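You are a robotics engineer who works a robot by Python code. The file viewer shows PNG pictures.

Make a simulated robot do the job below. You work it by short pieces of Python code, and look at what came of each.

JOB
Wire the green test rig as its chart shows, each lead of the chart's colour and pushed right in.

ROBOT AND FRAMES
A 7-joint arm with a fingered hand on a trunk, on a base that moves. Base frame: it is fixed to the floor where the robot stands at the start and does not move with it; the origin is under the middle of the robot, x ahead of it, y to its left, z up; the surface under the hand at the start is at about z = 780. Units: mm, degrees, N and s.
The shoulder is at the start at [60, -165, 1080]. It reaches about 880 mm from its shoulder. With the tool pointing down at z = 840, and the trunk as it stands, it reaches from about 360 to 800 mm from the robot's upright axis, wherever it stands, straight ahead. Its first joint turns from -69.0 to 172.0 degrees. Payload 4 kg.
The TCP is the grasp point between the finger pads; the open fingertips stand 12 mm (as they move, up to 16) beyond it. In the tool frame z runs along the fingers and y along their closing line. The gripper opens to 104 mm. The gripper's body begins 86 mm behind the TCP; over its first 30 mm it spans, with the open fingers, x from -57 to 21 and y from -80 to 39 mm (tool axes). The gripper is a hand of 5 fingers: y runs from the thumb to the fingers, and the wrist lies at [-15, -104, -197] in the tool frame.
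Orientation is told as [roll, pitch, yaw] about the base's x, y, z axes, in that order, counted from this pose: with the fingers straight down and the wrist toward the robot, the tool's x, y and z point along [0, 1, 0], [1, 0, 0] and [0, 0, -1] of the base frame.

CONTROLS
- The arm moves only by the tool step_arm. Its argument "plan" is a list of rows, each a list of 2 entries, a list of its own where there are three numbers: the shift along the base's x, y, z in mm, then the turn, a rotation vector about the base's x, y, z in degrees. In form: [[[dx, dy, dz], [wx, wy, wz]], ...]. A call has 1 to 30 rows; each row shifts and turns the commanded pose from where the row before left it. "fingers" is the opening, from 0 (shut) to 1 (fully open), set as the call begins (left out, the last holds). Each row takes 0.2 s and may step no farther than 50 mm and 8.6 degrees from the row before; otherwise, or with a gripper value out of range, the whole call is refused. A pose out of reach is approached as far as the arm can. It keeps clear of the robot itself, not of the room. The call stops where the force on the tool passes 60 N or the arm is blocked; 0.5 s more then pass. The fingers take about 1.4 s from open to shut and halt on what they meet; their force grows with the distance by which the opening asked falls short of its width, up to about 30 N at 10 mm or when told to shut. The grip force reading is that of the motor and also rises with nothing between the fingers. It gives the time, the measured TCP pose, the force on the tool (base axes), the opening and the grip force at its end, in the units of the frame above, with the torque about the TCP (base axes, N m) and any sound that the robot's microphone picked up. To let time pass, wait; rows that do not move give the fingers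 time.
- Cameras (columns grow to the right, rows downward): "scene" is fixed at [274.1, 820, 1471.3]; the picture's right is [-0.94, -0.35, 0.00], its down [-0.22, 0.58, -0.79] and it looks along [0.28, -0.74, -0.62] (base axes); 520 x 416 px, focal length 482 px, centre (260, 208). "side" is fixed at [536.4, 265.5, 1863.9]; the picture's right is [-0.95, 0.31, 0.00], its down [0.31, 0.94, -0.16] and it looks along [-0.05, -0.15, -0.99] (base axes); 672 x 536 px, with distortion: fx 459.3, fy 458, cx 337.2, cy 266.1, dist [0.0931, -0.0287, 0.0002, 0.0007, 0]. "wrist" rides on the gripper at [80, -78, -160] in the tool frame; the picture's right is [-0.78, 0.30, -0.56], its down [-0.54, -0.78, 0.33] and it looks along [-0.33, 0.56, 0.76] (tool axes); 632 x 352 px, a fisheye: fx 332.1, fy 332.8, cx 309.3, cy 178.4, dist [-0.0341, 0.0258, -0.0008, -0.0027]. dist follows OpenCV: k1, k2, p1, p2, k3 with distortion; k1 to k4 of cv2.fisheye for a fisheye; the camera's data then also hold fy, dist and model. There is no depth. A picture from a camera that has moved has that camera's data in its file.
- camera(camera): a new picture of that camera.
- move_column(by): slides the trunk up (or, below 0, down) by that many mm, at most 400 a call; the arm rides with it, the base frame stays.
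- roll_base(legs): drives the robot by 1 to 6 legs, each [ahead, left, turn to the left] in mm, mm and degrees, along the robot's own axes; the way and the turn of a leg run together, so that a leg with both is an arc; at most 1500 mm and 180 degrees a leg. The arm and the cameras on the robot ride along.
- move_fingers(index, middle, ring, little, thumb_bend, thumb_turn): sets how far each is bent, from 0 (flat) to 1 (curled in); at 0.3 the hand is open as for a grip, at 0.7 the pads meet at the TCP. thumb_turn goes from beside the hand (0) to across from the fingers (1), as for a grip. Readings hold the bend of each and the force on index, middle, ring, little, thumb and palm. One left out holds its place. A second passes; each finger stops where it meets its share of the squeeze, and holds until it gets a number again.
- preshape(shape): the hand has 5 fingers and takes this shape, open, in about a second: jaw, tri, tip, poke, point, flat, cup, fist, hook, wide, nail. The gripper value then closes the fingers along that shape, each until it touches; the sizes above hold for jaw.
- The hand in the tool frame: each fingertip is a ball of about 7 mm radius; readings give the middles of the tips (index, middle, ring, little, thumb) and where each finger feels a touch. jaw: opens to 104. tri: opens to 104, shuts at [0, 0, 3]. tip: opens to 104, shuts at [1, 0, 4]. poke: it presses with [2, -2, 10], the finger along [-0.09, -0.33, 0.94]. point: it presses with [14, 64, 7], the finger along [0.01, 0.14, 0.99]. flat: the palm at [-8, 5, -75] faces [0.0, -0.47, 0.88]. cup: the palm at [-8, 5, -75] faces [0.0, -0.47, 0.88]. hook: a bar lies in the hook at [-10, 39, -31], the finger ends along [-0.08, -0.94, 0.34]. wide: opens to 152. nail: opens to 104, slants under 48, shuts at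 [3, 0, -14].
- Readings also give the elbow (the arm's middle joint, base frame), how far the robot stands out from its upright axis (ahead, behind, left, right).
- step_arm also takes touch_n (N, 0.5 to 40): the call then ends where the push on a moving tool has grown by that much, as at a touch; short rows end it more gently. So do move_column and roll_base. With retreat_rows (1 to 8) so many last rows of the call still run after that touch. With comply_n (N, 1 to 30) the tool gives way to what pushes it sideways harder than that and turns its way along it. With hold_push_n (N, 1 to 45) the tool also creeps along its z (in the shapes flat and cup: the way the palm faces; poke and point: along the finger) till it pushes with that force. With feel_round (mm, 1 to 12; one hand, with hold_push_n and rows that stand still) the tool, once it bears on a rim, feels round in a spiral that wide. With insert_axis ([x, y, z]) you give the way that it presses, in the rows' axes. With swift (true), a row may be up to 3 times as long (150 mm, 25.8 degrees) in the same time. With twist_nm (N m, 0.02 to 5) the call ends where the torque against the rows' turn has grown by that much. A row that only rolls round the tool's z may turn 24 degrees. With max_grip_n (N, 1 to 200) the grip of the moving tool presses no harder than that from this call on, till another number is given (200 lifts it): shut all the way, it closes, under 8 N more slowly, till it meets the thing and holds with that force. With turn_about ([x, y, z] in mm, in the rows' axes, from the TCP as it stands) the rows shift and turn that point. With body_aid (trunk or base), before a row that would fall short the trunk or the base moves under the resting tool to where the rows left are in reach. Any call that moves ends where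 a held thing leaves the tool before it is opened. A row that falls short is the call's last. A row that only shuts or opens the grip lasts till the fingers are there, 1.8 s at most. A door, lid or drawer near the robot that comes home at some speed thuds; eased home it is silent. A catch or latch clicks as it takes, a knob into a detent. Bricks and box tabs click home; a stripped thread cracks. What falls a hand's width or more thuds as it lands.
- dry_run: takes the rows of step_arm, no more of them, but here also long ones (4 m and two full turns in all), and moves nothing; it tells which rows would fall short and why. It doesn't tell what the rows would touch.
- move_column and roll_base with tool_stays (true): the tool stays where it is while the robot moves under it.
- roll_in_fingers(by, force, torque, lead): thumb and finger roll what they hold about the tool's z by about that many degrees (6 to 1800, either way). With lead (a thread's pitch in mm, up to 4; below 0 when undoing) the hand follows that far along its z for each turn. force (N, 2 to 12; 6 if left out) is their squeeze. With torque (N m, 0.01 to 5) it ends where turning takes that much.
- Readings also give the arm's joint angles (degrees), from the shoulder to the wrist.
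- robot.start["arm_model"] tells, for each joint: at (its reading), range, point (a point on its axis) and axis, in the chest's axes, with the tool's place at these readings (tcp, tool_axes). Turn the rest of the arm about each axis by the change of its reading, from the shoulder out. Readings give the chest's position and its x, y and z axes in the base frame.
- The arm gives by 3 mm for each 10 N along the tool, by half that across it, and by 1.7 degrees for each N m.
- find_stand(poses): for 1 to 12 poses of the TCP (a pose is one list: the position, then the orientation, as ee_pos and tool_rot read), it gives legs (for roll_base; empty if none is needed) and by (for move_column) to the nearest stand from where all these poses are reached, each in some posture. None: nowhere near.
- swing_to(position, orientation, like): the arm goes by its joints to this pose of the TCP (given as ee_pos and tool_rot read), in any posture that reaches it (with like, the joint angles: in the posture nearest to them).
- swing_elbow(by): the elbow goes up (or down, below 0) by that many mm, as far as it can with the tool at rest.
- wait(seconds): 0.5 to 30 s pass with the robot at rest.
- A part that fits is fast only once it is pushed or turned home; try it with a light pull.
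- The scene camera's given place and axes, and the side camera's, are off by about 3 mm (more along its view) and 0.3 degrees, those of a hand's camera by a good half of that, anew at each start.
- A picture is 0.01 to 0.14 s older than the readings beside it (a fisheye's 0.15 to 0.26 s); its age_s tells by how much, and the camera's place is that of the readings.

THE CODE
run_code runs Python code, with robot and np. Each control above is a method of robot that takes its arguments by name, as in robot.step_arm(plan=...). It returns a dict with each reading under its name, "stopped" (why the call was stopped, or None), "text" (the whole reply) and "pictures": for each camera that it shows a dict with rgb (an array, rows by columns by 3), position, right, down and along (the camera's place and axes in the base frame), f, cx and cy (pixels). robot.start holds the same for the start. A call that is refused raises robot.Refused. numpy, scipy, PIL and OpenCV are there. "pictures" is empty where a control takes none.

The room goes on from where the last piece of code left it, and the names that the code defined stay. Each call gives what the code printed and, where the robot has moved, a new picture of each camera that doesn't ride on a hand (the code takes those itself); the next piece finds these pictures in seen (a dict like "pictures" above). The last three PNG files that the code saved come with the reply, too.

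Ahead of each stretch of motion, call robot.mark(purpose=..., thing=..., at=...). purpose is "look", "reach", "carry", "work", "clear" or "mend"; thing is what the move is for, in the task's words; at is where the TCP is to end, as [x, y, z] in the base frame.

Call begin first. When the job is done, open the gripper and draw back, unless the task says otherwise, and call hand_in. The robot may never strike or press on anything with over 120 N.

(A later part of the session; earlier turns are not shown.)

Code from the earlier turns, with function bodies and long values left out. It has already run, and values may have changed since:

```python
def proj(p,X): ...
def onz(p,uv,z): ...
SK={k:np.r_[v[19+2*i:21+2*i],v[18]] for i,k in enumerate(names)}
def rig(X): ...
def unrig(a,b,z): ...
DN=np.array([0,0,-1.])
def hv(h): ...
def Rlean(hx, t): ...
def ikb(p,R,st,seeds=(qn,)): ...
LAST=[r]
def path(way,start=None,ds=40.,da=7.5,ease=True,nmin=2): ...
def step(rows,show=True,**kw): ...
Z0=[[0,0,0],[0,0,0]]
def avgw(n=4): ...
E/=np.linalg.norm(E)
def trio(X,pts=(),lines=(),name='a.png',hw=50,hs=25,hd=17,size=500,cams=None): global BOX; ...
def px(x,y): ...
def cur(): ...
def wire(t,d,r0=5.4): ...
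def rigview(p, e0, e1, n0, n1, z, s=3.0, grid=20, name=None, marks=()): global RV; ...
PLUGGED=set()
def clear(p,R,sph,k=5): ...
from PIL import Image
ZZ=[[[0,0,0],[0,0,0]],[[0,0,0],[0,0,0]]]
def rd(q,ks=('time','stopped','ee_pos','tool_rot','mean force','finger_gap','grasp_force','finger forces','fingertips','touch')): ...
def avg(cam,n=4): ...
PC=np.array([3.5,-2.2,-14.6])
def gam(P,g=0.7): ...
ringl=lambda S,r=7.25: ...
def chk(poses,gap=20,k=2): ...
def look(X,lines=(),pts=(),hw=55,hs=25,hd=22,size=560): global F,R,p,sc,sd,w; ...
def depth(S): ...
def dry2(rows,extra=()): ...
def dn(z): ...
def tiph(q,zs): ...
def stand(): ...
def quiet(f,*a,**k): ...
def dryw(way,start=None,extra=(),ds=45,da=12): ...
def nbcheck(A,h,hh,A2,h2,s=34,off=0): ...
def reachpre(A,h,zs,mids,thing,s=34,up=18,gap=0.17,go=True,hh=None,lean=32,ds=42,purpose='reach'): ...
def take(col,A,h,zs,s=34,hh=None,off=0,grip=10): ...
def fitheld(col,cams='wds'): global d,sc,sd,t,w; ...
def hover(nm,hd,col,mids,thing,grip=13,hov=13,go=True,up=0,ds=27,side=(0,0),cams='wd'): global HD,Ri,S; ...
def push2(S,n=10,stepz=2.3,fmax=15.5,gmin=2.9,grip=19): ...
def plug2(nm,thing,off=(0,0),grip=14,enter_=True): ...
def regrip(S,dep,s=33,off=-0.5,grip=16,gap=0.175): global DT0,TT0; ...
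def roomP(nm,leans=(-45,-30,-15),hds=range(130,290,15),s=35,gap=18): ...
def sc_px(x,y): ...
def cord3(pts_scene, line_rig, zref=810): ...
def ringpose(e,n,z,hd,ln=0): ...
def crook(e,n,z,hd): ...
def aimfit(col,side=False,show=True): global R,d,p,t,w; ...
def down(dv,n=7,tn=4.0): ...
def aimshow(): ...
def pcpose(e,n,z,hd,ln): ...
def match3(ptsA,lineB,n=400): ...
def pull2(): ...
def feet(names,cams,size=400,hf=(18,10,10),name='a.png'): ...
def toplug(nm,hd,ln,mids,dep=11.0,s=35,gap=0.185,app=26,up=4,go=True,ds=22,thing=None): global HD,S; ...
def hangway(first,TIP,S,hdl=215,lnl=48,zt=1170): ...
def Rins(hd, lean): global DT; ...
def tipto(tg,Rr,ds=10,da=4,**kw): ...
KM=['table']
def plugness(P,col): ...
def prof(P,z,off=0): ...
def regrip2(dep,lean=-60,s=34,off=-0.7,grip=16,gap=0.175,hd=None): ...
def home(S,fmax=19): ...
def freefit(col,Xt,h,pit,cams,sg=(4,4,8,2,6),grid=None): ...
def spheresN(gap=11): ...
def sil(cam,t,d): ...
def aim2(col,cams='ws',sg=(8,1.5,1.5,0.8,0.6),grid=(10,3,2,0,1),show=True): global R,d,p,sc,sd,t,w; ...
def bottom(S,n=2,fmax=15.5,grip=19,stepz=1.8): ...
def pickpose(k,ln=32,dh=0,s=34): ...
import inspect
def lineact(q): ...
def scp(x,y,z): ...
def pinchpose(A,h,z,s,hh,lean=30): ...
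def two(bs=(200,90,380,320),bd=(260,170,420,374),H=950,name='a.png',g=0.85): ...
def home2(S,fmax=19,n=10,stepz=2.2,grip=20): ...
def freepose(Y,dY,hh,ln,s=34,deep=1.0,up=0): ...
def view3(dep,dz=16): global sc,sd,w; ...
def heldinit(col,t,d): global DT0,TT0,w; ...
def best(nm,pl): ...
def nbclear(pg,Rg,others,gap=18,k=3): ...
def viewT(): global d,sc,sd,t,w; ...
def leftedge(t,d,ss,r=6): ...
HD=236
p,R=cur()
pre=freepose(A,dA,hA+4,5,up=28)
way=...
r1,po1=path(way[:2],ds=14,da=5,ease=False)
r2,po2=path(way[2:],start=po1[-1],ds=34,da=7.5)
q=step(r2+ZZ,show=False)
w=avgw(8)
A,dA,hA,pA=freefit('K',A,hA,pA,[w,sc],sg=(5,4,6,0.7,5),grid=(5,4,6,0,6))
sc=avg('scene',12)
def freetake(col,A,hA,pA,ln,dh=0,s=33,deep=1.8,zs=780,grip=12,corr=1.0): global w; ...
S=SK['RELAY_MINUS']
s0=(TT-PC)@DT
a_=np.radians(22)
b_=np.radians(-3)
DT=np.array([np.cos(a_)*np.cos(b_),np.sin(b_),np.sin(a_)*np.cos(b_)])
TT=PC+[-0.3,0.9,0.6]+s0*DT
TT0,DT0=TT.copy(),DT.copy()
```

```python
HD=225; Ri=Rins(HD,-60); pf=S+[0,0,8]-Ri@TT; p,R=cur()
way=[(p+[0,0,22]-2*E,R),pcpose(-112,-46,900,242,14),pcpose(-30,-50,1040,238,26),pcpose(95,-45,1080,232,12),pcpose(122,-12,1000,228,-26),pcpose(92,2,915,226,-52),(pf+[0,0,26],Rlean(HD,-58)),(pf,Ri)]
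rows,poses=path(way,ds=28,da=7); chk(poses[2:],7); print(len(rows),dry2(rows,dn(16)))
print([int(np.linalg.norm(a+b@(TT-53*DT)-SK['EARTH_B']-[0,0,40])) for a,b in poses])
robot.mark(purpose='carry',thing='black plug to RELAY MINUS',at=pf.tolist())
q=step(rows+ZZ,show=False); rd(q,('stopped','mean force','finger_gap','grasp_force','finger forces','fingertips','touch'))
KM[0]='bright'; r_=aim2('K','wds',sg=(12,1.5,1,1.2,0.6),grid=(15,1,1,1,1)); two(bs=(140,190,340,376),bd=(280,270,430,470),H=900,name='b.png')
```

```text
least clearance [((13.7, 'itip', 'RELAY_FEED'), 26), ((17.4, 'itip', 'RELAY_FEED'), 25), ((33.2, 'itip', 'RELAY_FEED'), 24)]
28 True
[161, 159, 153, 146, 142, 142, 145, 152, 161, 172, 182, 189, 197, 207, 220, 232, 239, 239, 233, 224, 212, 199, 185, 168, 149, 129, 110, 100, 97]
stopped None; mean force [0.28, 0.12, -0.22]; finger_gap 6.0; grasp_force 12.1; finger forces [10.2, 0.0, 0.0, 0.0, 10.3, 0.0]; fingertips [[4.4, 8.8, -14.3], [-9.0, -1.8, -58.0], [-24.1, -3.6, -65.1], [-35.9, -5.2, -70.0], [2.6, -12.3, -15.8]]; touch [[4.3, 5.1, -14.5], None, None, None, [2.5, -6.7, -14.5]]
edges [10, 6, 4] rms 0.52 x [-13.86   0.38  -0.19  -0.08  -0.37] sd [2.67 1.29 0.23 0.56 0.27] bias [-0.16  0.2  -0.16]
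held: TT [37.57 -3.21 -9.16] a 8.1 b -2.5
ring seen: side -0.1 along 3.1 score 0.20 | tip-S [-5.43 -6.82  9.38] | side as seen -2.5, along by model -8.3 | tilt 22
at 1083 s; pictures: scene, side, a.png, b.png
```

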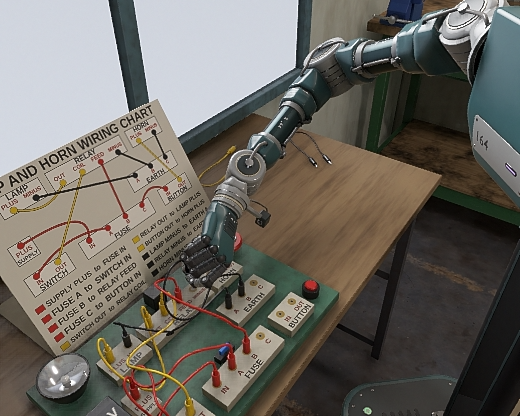

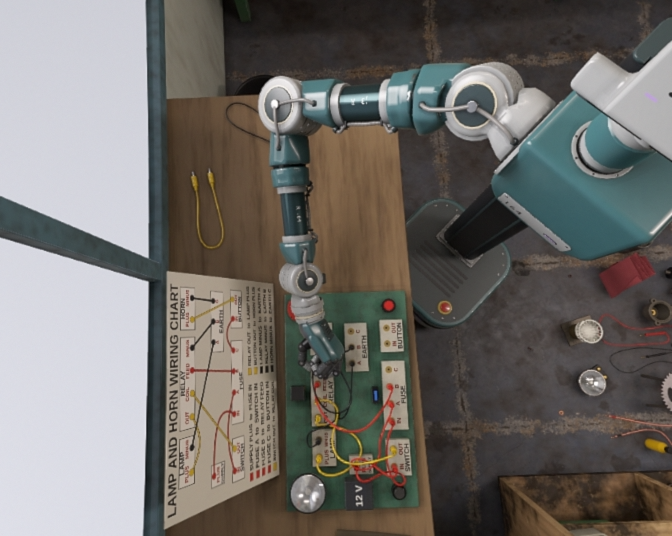

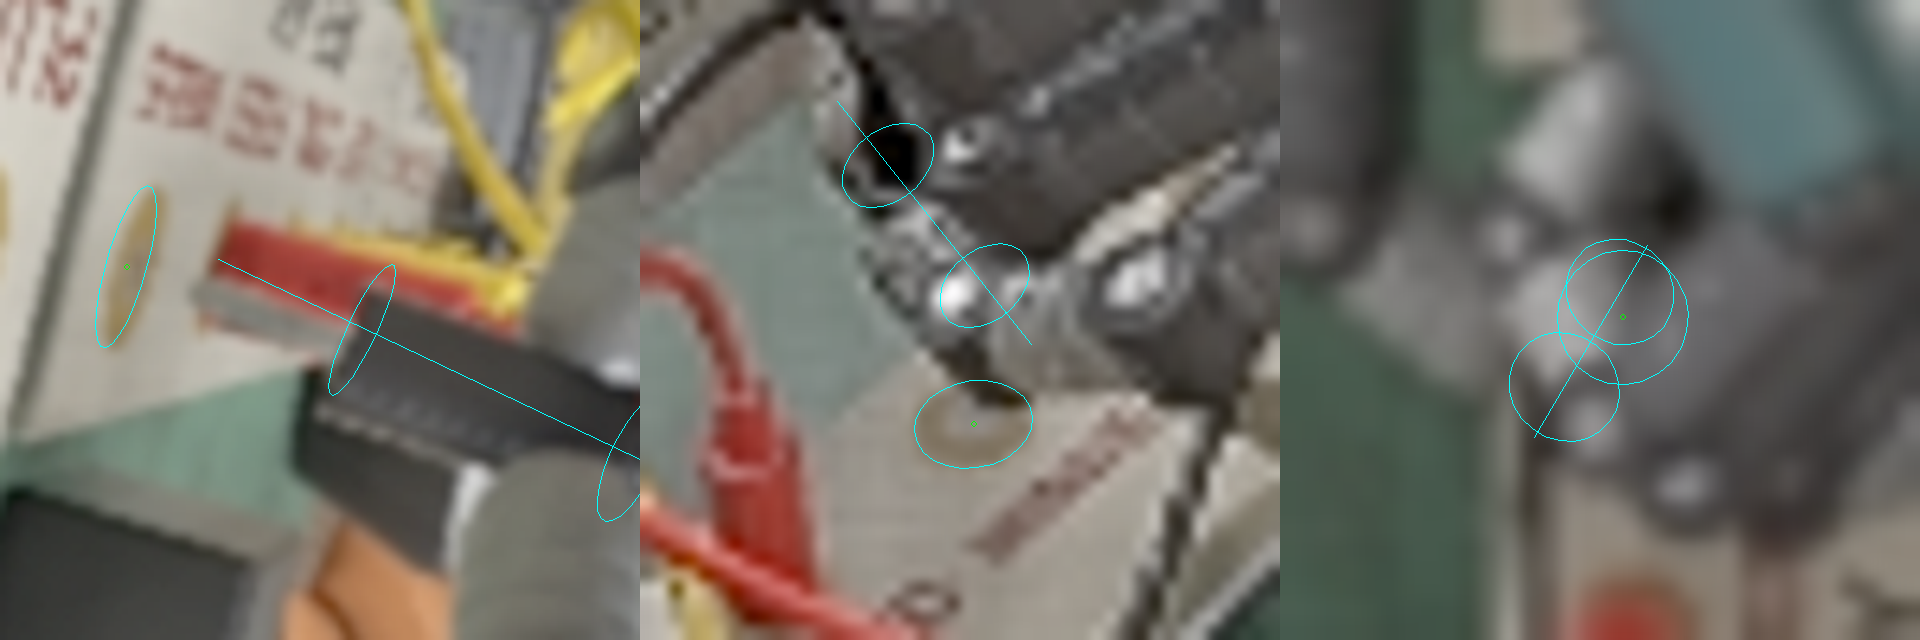

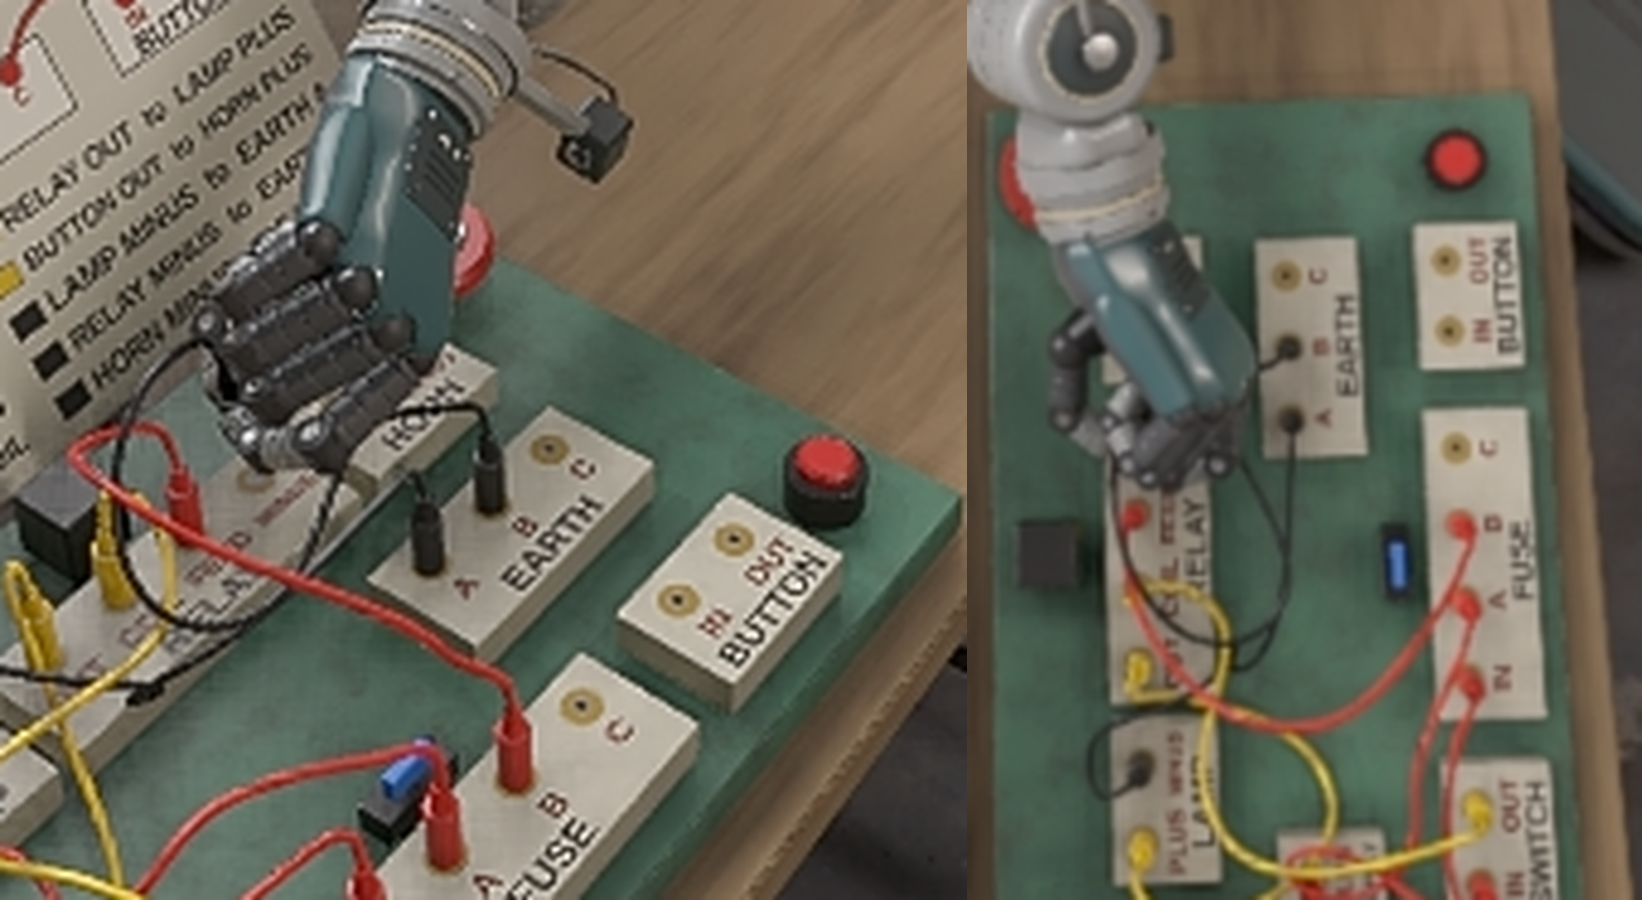

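```python
from scipy.optimize import least_squares
def manfit(obs,b0=-4.0,sb=1.0,y0=-0.9,z0=-14.3,sz=1.5):
    # obs: list of (s, x, y) picked in the last three-panel picture
    global TT,DT,TT0,DT0
    p,R=cur(); ob=[(s_,)+px(x,y) for s_,x,y in obs]
    def mk(x):
        a,b=np.radians(x[:2]); d_=np.array([np.cos(a)*np.cos(b),np.sin(b),np.sin(a)*np.cos(b)]); return np.array([3.3,x[2],x[3]])+x[4]*d_,d_
    def res(x):
        t_,d_=mk(x); r=[]
        for s_,cam,uv in ob: r+=list((proj(cam,p+R@(t_-s_*d_))[0]-uv)/0.5)
        return np.r_[r,(x[1]-b0)/sb,(x[2]-y0)/0.6,(x[3]-z0)/sz]
    o=least_squares(res,[20,b0,y0,z0,33]); TT,DT=mk(o.x); TT0,DT0=TT.copy(),DT.copy(); t=p+R@TT; d=R@DT
    print('a %.1f b %.1f y %.1f z %.1f s %.1f'%tuple(o.x),'res',o.fun.round(1),'tip-S',t-S,'tilt %.0f'%np.degrees(np.arccos(-d[2]))); return t,d
w=avgw(10); sc=avg('scene',16); sd=avg('side',8)
trio(S+[0,0,24],hw=42,hs=20,hd=16,size=640,cams=(gam(w,0.5),gam(sc,0.5),gam(sd,0.6)))
```

```text
at 1083 s; pictures: a.png
```

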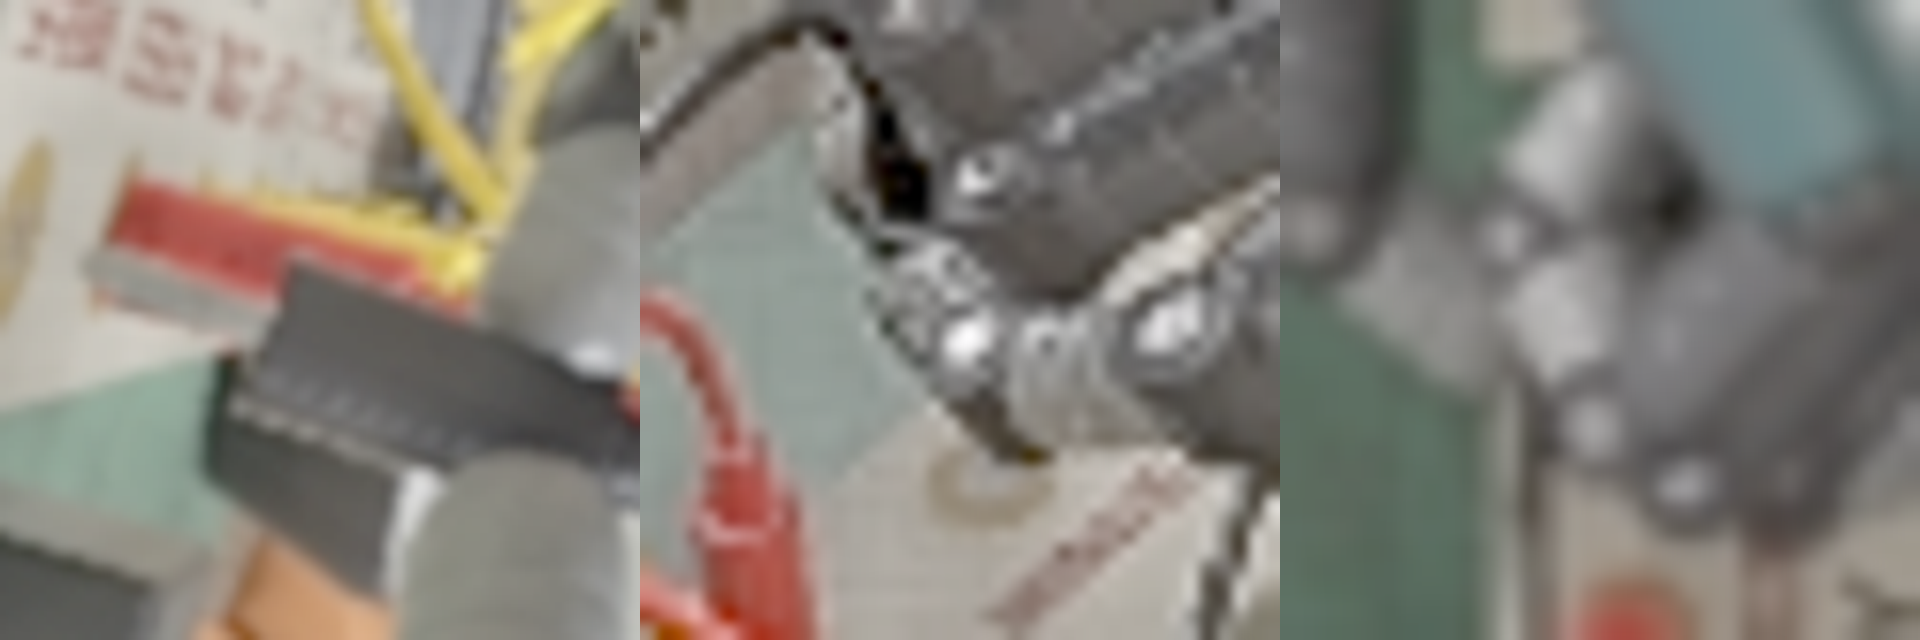

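```python
obs=[(0,82,262),(13.6,268,330),(40.3,900,196),(52,868,98)]
t,d=manfit(obs,sb=2.0)
trio(S+[0,0,24],lines=wire(t,d,6)+[ringl(S)],hw=42,hs=20,hd=16,size=640,cams=(gam(w,0.5),gam(sc,0.5),gam(sd,0.6)))
```

```text
a 19.7 b -2.6 y -1.8 z -14.0 s 35.2 res [ 1.3  0.1 -0.7  0.1  0.5 -0.4  1.   2.9  0.7 -1.5  0.2] tip-S [-0.53 -2.27  6.86] tilt 10
at 1083 s; pictures: a.png
```

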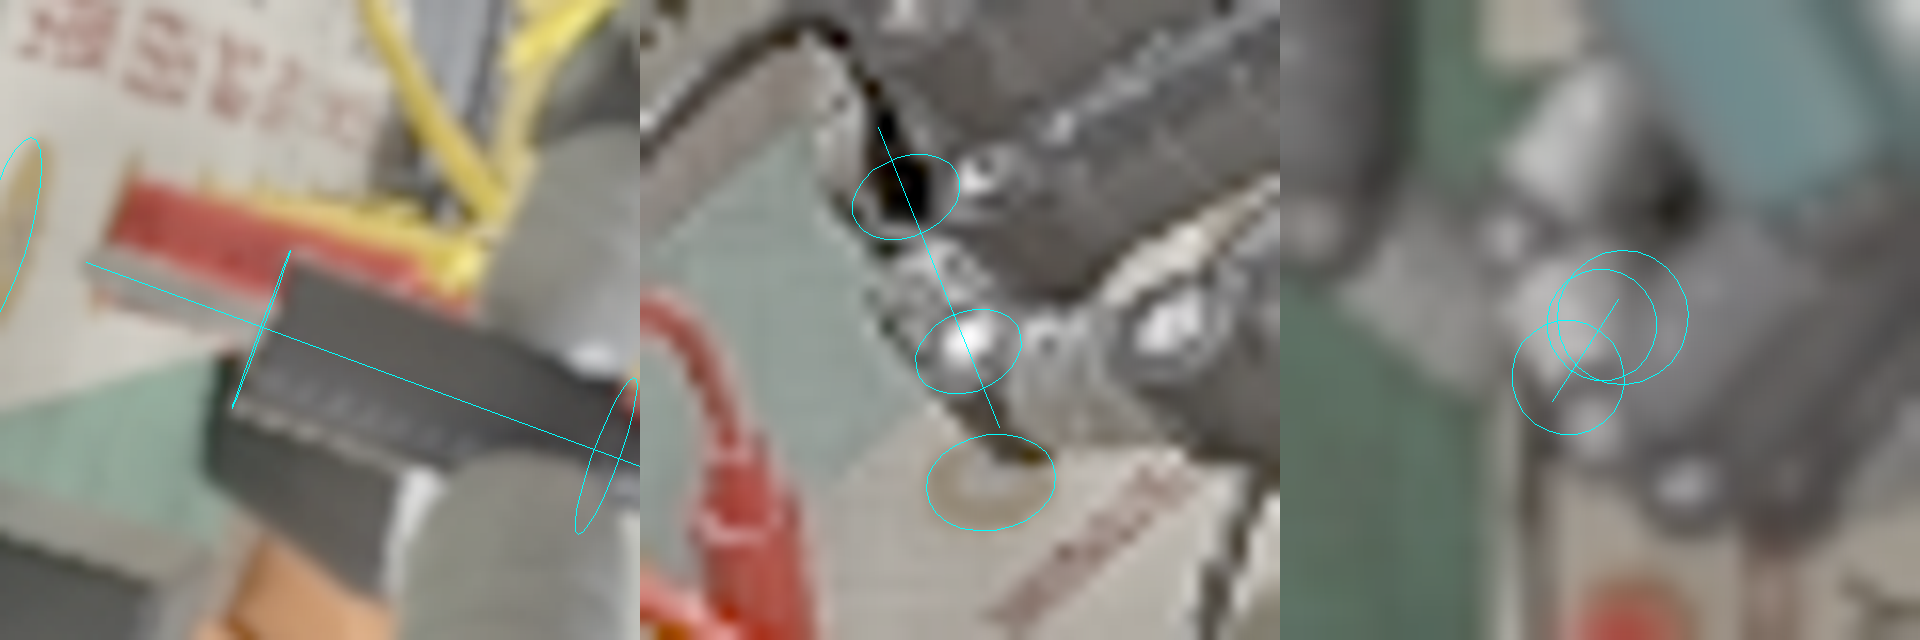

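```python
Ri=Rins(HD,-63); print(clear(S-[0,0,13.4]-Ri@TT,Ri,spheresN(7),3))
q=tipto(S+[0,0,3.0]-0.6*hv(HD)+0.3*hv(HD+90),Ri,ds=3,da=3); p,R=cur(); print(p+R@TT-S)
robot.mark(purpose='work',thing='black plug into RELAY MINUS',at=(cur()[0]+[0,0,-16]).tolist())
q=step(dn(1.0)*8,touch_n=2.8,show=False); print(q['stopped'],q['wrist_force'],'depth %.1f'%depth(S),q['finger_gap'])
q=step(ZZ,show=False); lineact(q); viewT()
```

```text
[(8.1, 'iMCP', 'EARTH_B'), (8.4, 'cam', 'horn'), (13.4, 'itip', 'RELAY_FEED')]
[0.58 1.87 3.51]
stopped in row 8: the force on the tool changed by as much as was asked; the commanded pose now lies on the row's line, as far along as the tool got [0.3, -0.1, 1.2] depth 3.5 6.0
F [0.13, -0.12, 0.93] gap 6.0 line near -24.7 index 28.0 | pinch near -3.9 index 1.6 up 32.0 | depth 3.4 []
tip-S [ 0.03  0.92 -3.45]
at 1087 s; pictures: scene, side, a.png
```

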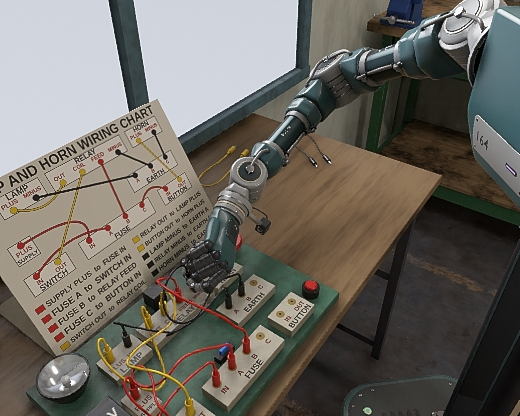

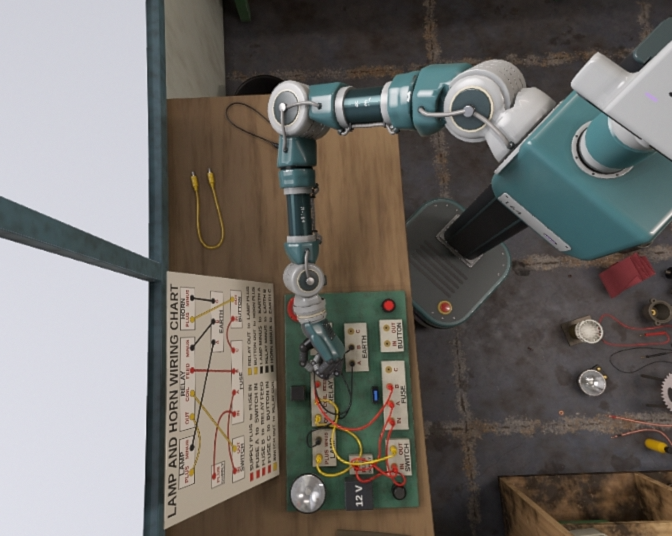

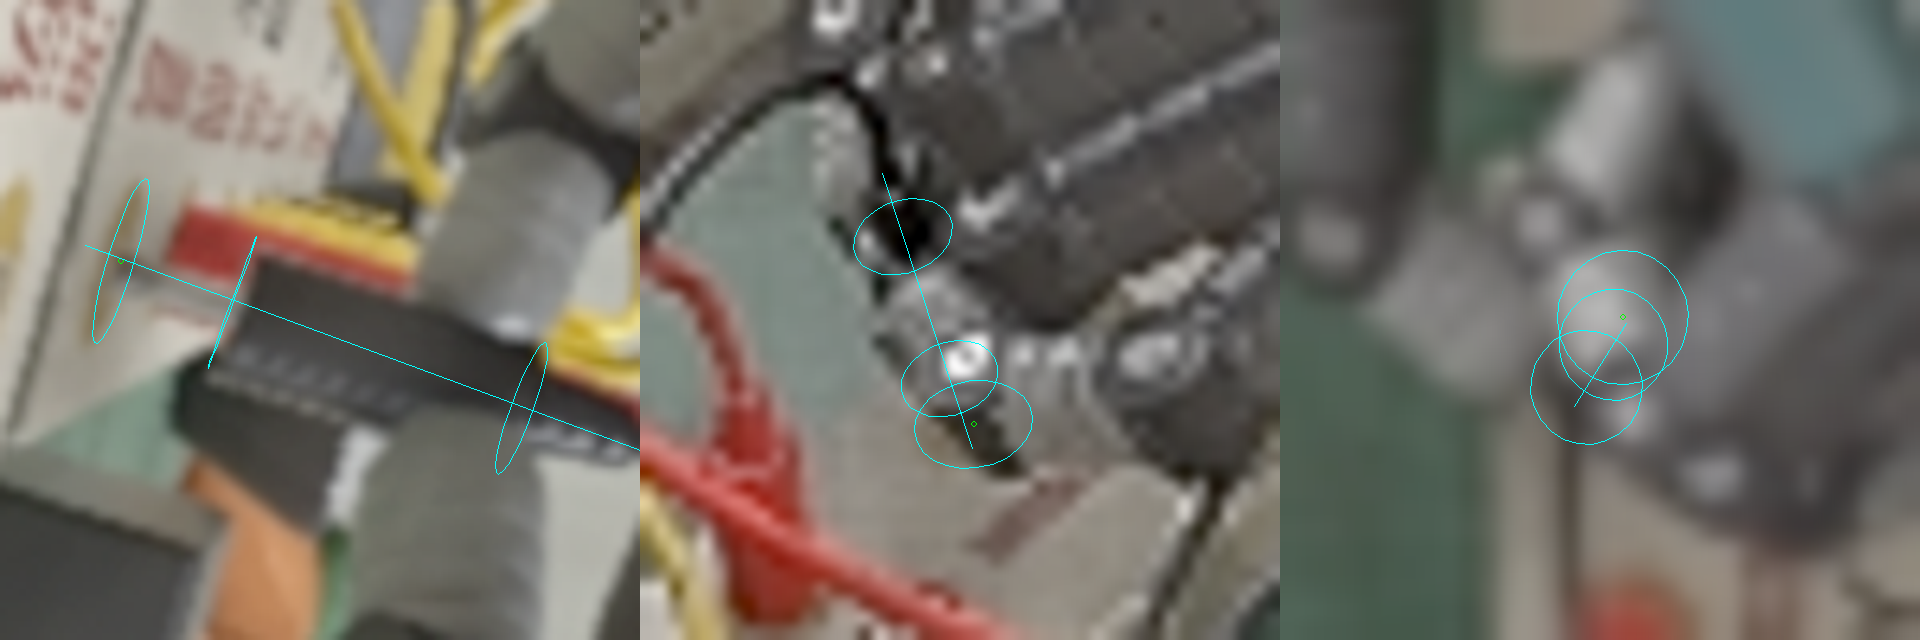

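```python
sh=1.1*hv(HD)+0.35*hv(HD+90)+[0,0,-0.7]
q=step([[sh.tolist(),[0,0,0]]]*3+ZZ,show=False); lineact(q)
q=step(dn(1.8)+ZZ,show=False,max_grip_n=19); lineact(q)
r_=home2(S,n=11); print(r_)
if r_=='home': pull2()
view3(13.4,14); print(LAST[0].get('touch'))
```

```text
F [0.19, 1.33, 3.37] gap 6.0 line near 11.4 index -2.0 | pinch near -1.4 index 1.6 up 30.3 | depth 4.6 []
F [0.28, 0.5, 3.44] gap 5.5 line near 2.4 index 6.7 | pinch near -1.4 index 1.0 up 29.6 | depth 6.5 []
F [-0.28, 1.22, 3.94] gap 5.5 line near -3.0 index 10.8 | pinch near -1.4 index 0.7 up 27.2 | depth 8.5 []
F [-1.03, -0.83, 7.27] gap 5.6 line near -2.4 index 3.5 | pinch near -1.4 index 1.9 up 27.1 | depth 9.0 []
F [-0.65, -1.4, 9.84] gap 5.7 line near -4.8 index 10.8 | pinch near -1.7 index 2.4 up 26.1 | depth 9.8 []
F [-1.7, 0.06, 12.9] gap 5.8 line near -2.2 index 6.2 | pinch near -1.2 index 1.1 up 25.3 | depth 10.6 []
F [-1.63, 0.06, 15.05] gap 5.8 line near -5.0 index 5.1 | pinch near -2.4 index 1.9 up 25.7 | depth 11.2 []
F [-1.91, 0.86, 13.91] gap 5.8 line near -0.9 index 2.5 | pinch near -0.6 index 1.5 up 25.6 | depth 11.3 []
F [-1.0, -0.01, 15.99] gap 5.8 line near -1.7 index 6.3 | pinch near -0.8 index 1.9 up 24.1 | depth 12.9 []
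F [-1.55, -0.85, 16.35] gap 5.9 line near -2.1 index 8.0 | pinch near -0.2 index 1.4 up 23.1 | depth 14.1 []
F [-2.78, 0.28, 16.98] gap 5.8 line near -2.3 index 4.2 | pinch near -0.7 index 1.1 up 22.0 | depth 15.1 []
F [-2.19, -0.23, 13.8] gap 5.8 line near -1.8 index 7.0 | pinch near -0.3 index 0.9 up 17.7 | depth 18.7 [('heard', 'snap')]
F [-2.47, -0.06, 17.08] gap 5.9 line near -2.6 index 5.8 | pinch near -0.5 index 0.2 up 18.5 | depth 18.6 []
home
pull [-1.6, -0.34, -4.0] 4.7 depth 14.7 []
[[3.6, 6.3, -12.8], None, None, None, [2.4, -6.7, -16.9]]
at 1099 s; pictures: scene, side, a.png
```

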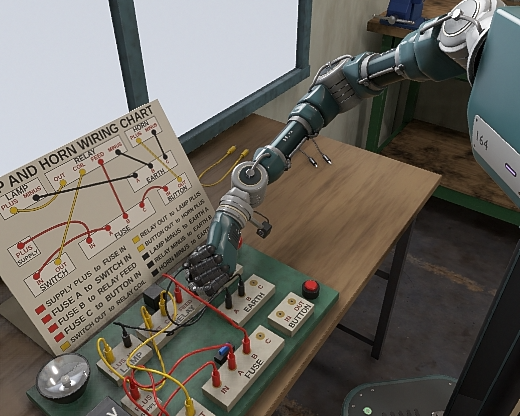

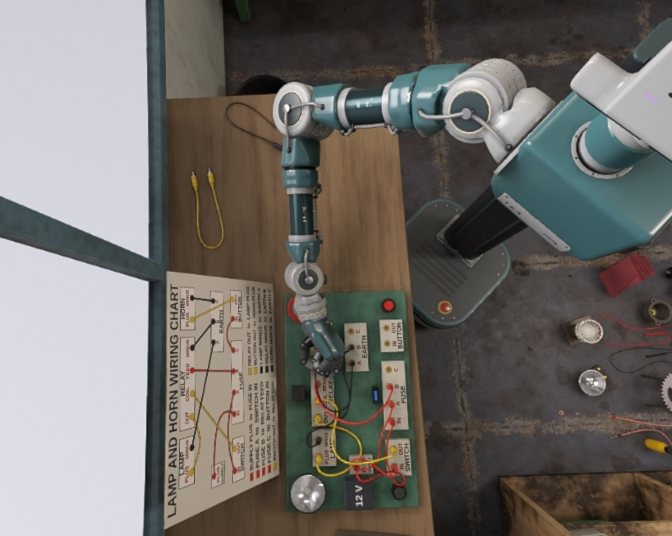

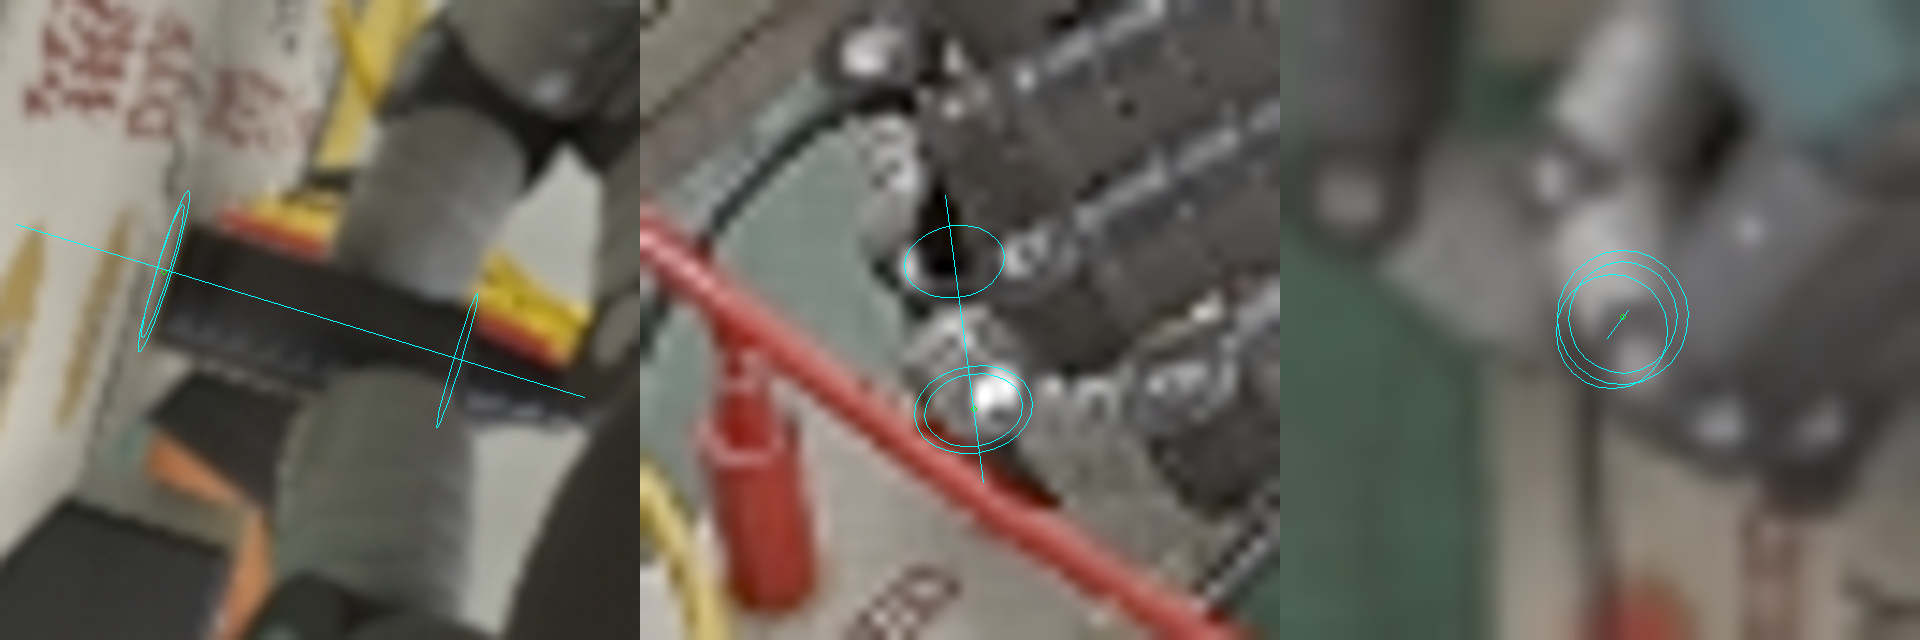

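```python
PLUGGED.add('RELAY_MINUS'); p,R=cur()
lk=pcpose(170,-350,900,150,-18)
way=[(p+8*hv(HD)+[0,0,14],R),(p+18*hv(HD)+[0,0,62],Rlean(HD-2,-56)),pcpose(70,-90,985,205,-40),pcpose(120,-250,975,172,-25),lk]
r1,po1=path(way[:2],ds=14,da=5,ease=False); r2,po2=path(way[2:],start=po1[-1],ds=38,da=7.5); chk(po1[3:]+po2,18); print(len(r1),len(r2))
if dry2(r1+r2):
    robot.mark(purpose='clear',thing='black plug in RELAY MINUS',at=way[1][0].tolist())
    q=step([[[-0.6,0,-1.8],[0,0,0]],Z0],fingers=0.175,show=False)
    q=step(r1,show=False); rd(q,('stopped','wrist_force','finger forces'))
    robot.mark(purpose='look',thing='red lead on the floor',at=lk[0].tolist())
    q=step(r2+ZZ,show=False); rd(q,('stopped','mean force','joint angles','elbow'))
    w=avgw(8); wF=w; print(rig(w['position'])); Image.fromarray(gam(w,0.7)['rgb']).resize((1896,1056),Image.LANCZOS).save('a.png')
    rigview(gam(w,0.7),-150,550,-560,50,4,s=1.8,grid=50,name='b.png')
```

```text
least clearance [((15.3, 'itip', 'RELAY_MINUS'), 0), ((26.6, 'itip', 'RELAY_MINUS'), 1), ((39.0, 'itip', 'RELAY_MINUS'), 2)]
5 12
stopped None; wrist_force [1.0, 0.5, -0.3]; finger forces [0.0, 0.1, 0.1, 0.1, 0.0, 0.1]
stopped None; mean force [0.32, 0.23, 0.14]; joint angles [70.8, -10.8, -101.6, 103.5, 30.8, -98.4, 76.3]; elbow [455.7, 221.1, 1102.5]
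[ 121.29 -480.   1018.02]
at 1105 s; pictures: scene, side, a.png, b.png
```

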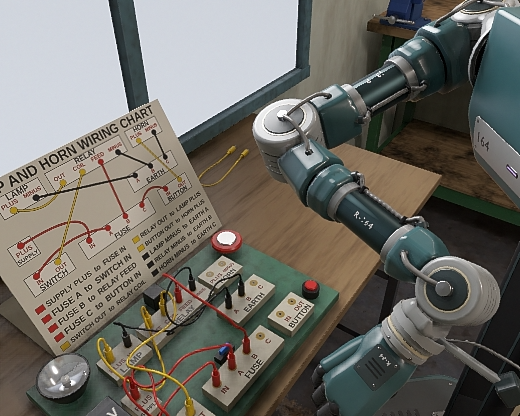

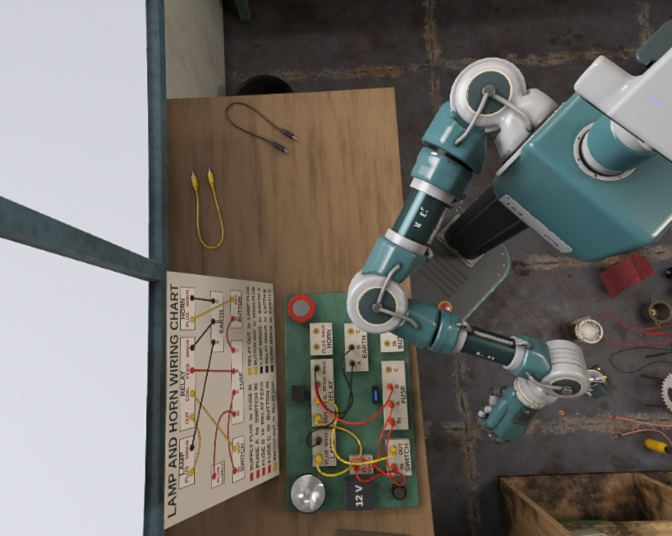

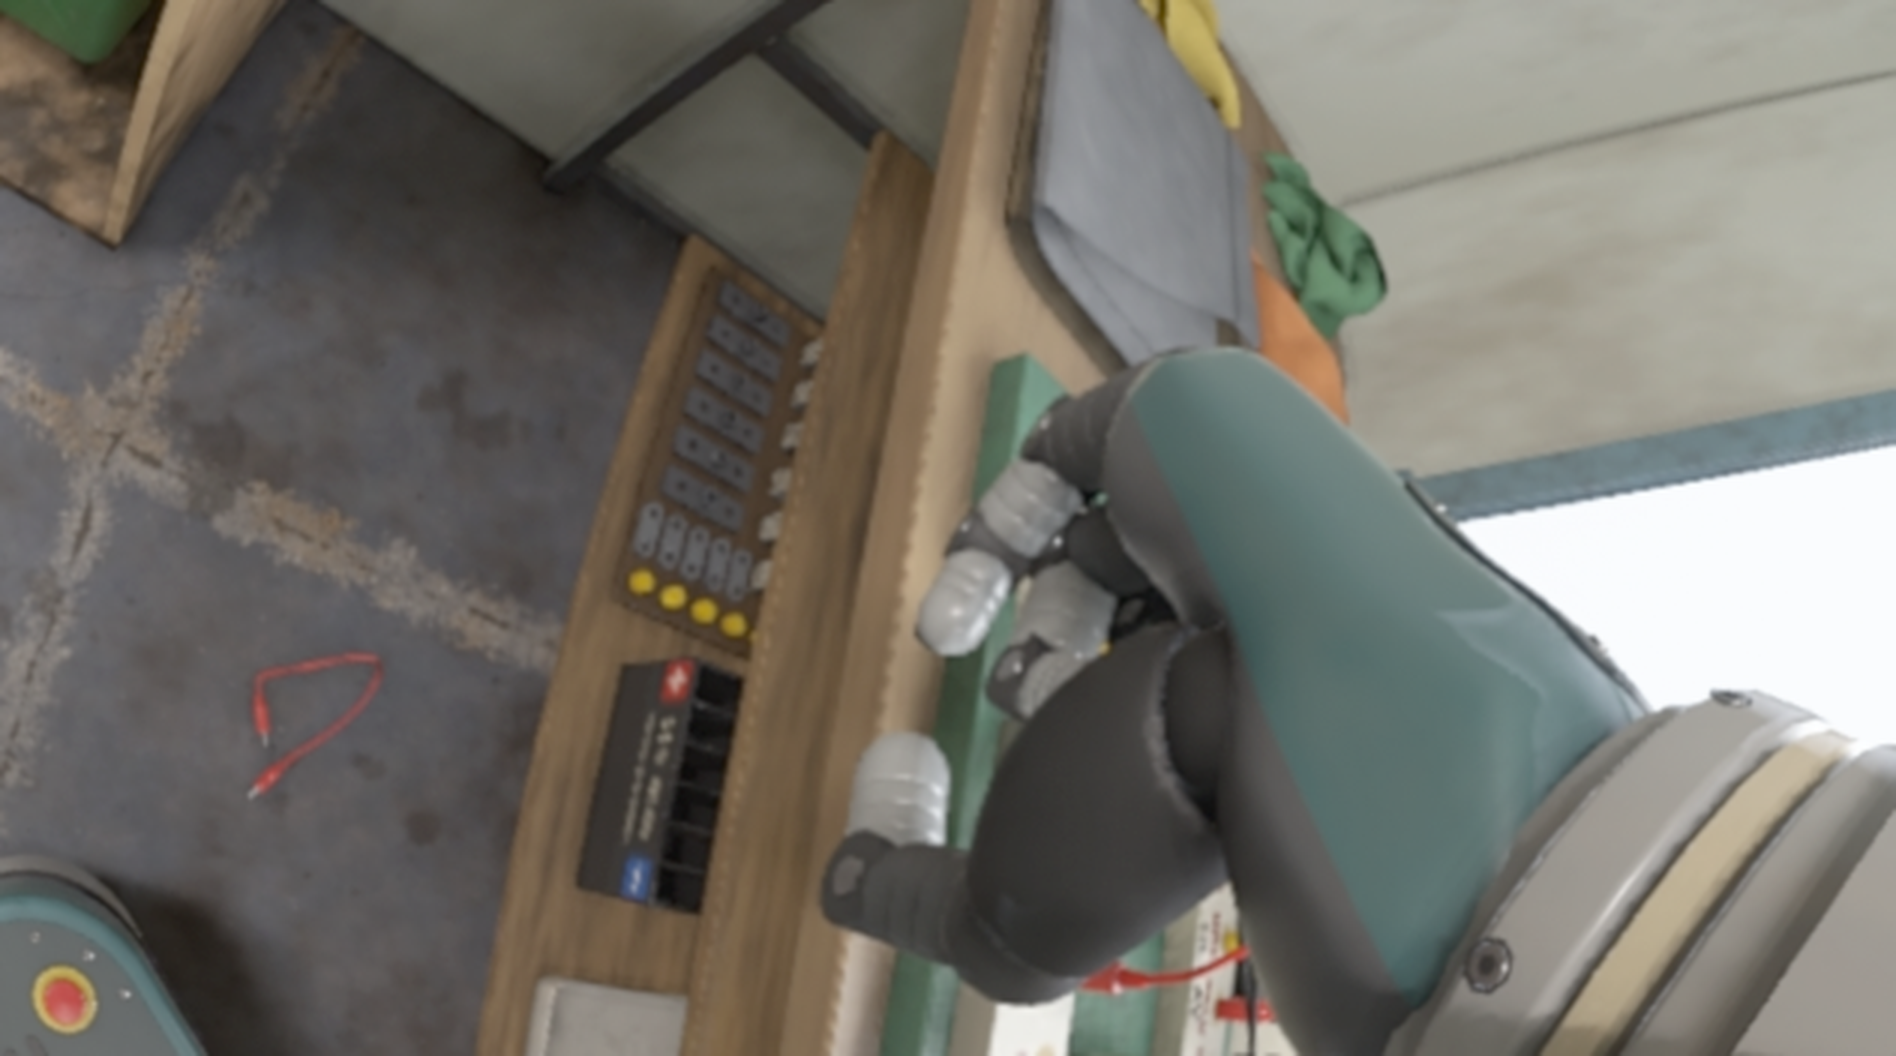

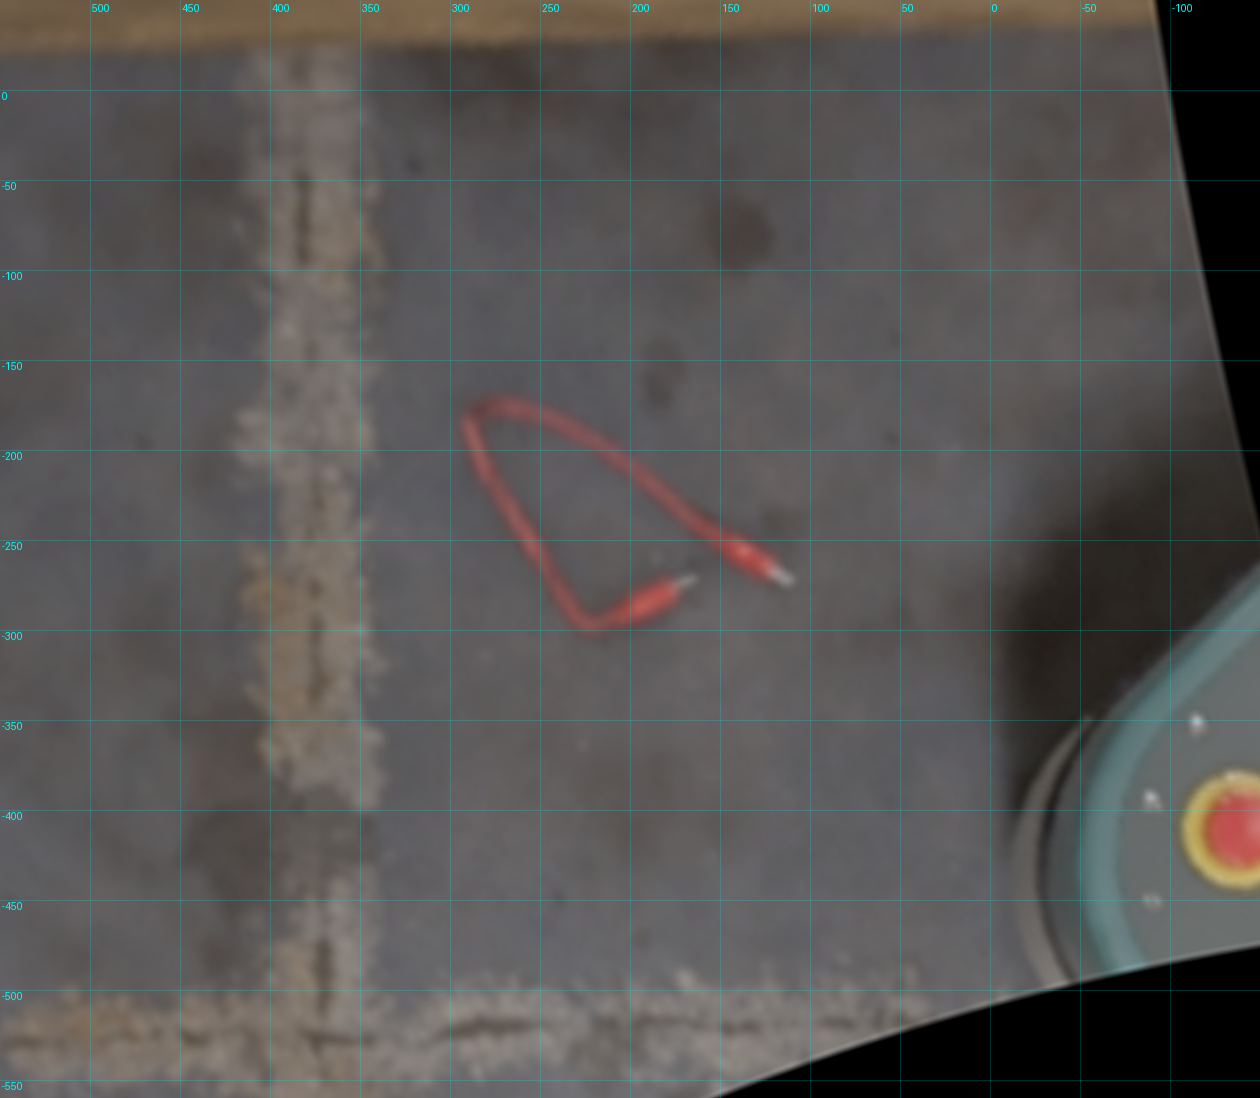

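```python
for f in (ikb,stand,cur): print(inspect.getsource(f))
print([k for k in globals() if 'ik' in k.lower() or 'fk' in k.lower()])
def wray(x,y,cam=None):
    cam=cam or wF; uv=np.array([(x+0.5)/3-0.5,(y+0.5)/3-0.5]); X=onz(cam,uv,0)[0]; return rig(cam['position']),rig(X)
c,X=wray(552,187); print('leg foot',X); eL=X[0]
for nm,xy in (('low shelf',(692,237)),('upper shelf',(880,132)),('unit foot',(115,245))):
    c,X=wray(*xy); k=(eL-c[0])/(X[0]-c[0]); print(nm,X,c+k*(X-c))
sd=avg('side',4)
for nm,uv in (('red thing',(603,268)),('red thing2',(610,290)),('lamp bit',(562,330)),('lamp2',(578,381)),('wire',(615,415)),('unit',(528,505))): print(nm,rig(onz(sd,np.array(uv,float),20)[0]))
print(robot.start['arm_model'])
rigview(gam(sd,0.6),-800,700,-1200,-150,20,s=1.0,grid=100,name='a.png')
```

```text
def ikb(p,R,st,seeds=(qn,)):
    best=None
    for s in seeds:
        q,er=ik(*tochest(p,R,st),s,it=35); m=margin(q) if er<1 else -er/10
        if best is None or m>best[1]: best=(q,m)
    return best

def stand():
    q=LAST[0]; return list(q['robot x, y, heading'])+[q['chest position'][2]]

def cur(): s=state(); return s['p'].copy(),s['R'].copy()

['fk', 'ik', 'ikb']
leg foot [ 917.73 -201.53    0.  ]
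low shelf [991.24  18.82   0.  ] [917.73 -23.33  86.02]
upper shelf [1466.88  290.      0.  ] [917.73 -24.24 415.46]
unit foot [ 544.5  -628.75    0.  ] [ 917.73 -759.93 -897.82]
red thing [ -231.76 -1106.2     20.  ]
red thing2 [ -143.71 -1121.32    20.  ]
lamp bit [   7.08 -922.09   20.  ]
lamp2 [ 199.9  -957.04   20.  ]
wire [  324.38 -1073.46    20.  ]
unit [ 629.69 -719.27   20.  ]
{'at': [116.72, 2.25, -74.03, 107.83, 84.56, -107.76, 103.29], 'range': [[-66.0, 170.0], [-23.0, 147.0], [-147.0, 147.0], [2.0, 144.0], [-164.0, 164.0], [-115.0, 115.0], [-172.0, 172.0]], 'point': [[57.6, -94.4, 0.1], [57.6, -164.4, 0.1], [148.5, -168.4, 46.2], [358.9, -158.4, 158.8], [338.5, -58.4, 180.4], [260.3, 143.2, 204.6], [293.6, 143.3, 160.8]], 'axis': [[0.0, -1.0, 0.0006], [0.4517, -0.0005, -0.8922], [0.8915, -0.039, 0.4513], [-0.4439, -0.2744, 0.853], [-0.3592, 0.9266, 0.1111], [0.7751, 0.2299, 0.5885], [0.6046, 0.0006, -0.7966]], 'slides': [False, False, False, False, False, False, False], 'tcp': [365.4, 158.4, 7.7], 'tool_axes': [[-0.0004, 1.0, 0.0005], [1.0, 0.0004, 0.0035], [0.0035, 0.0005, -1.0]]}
at 1105 s; pictures: a.png
```

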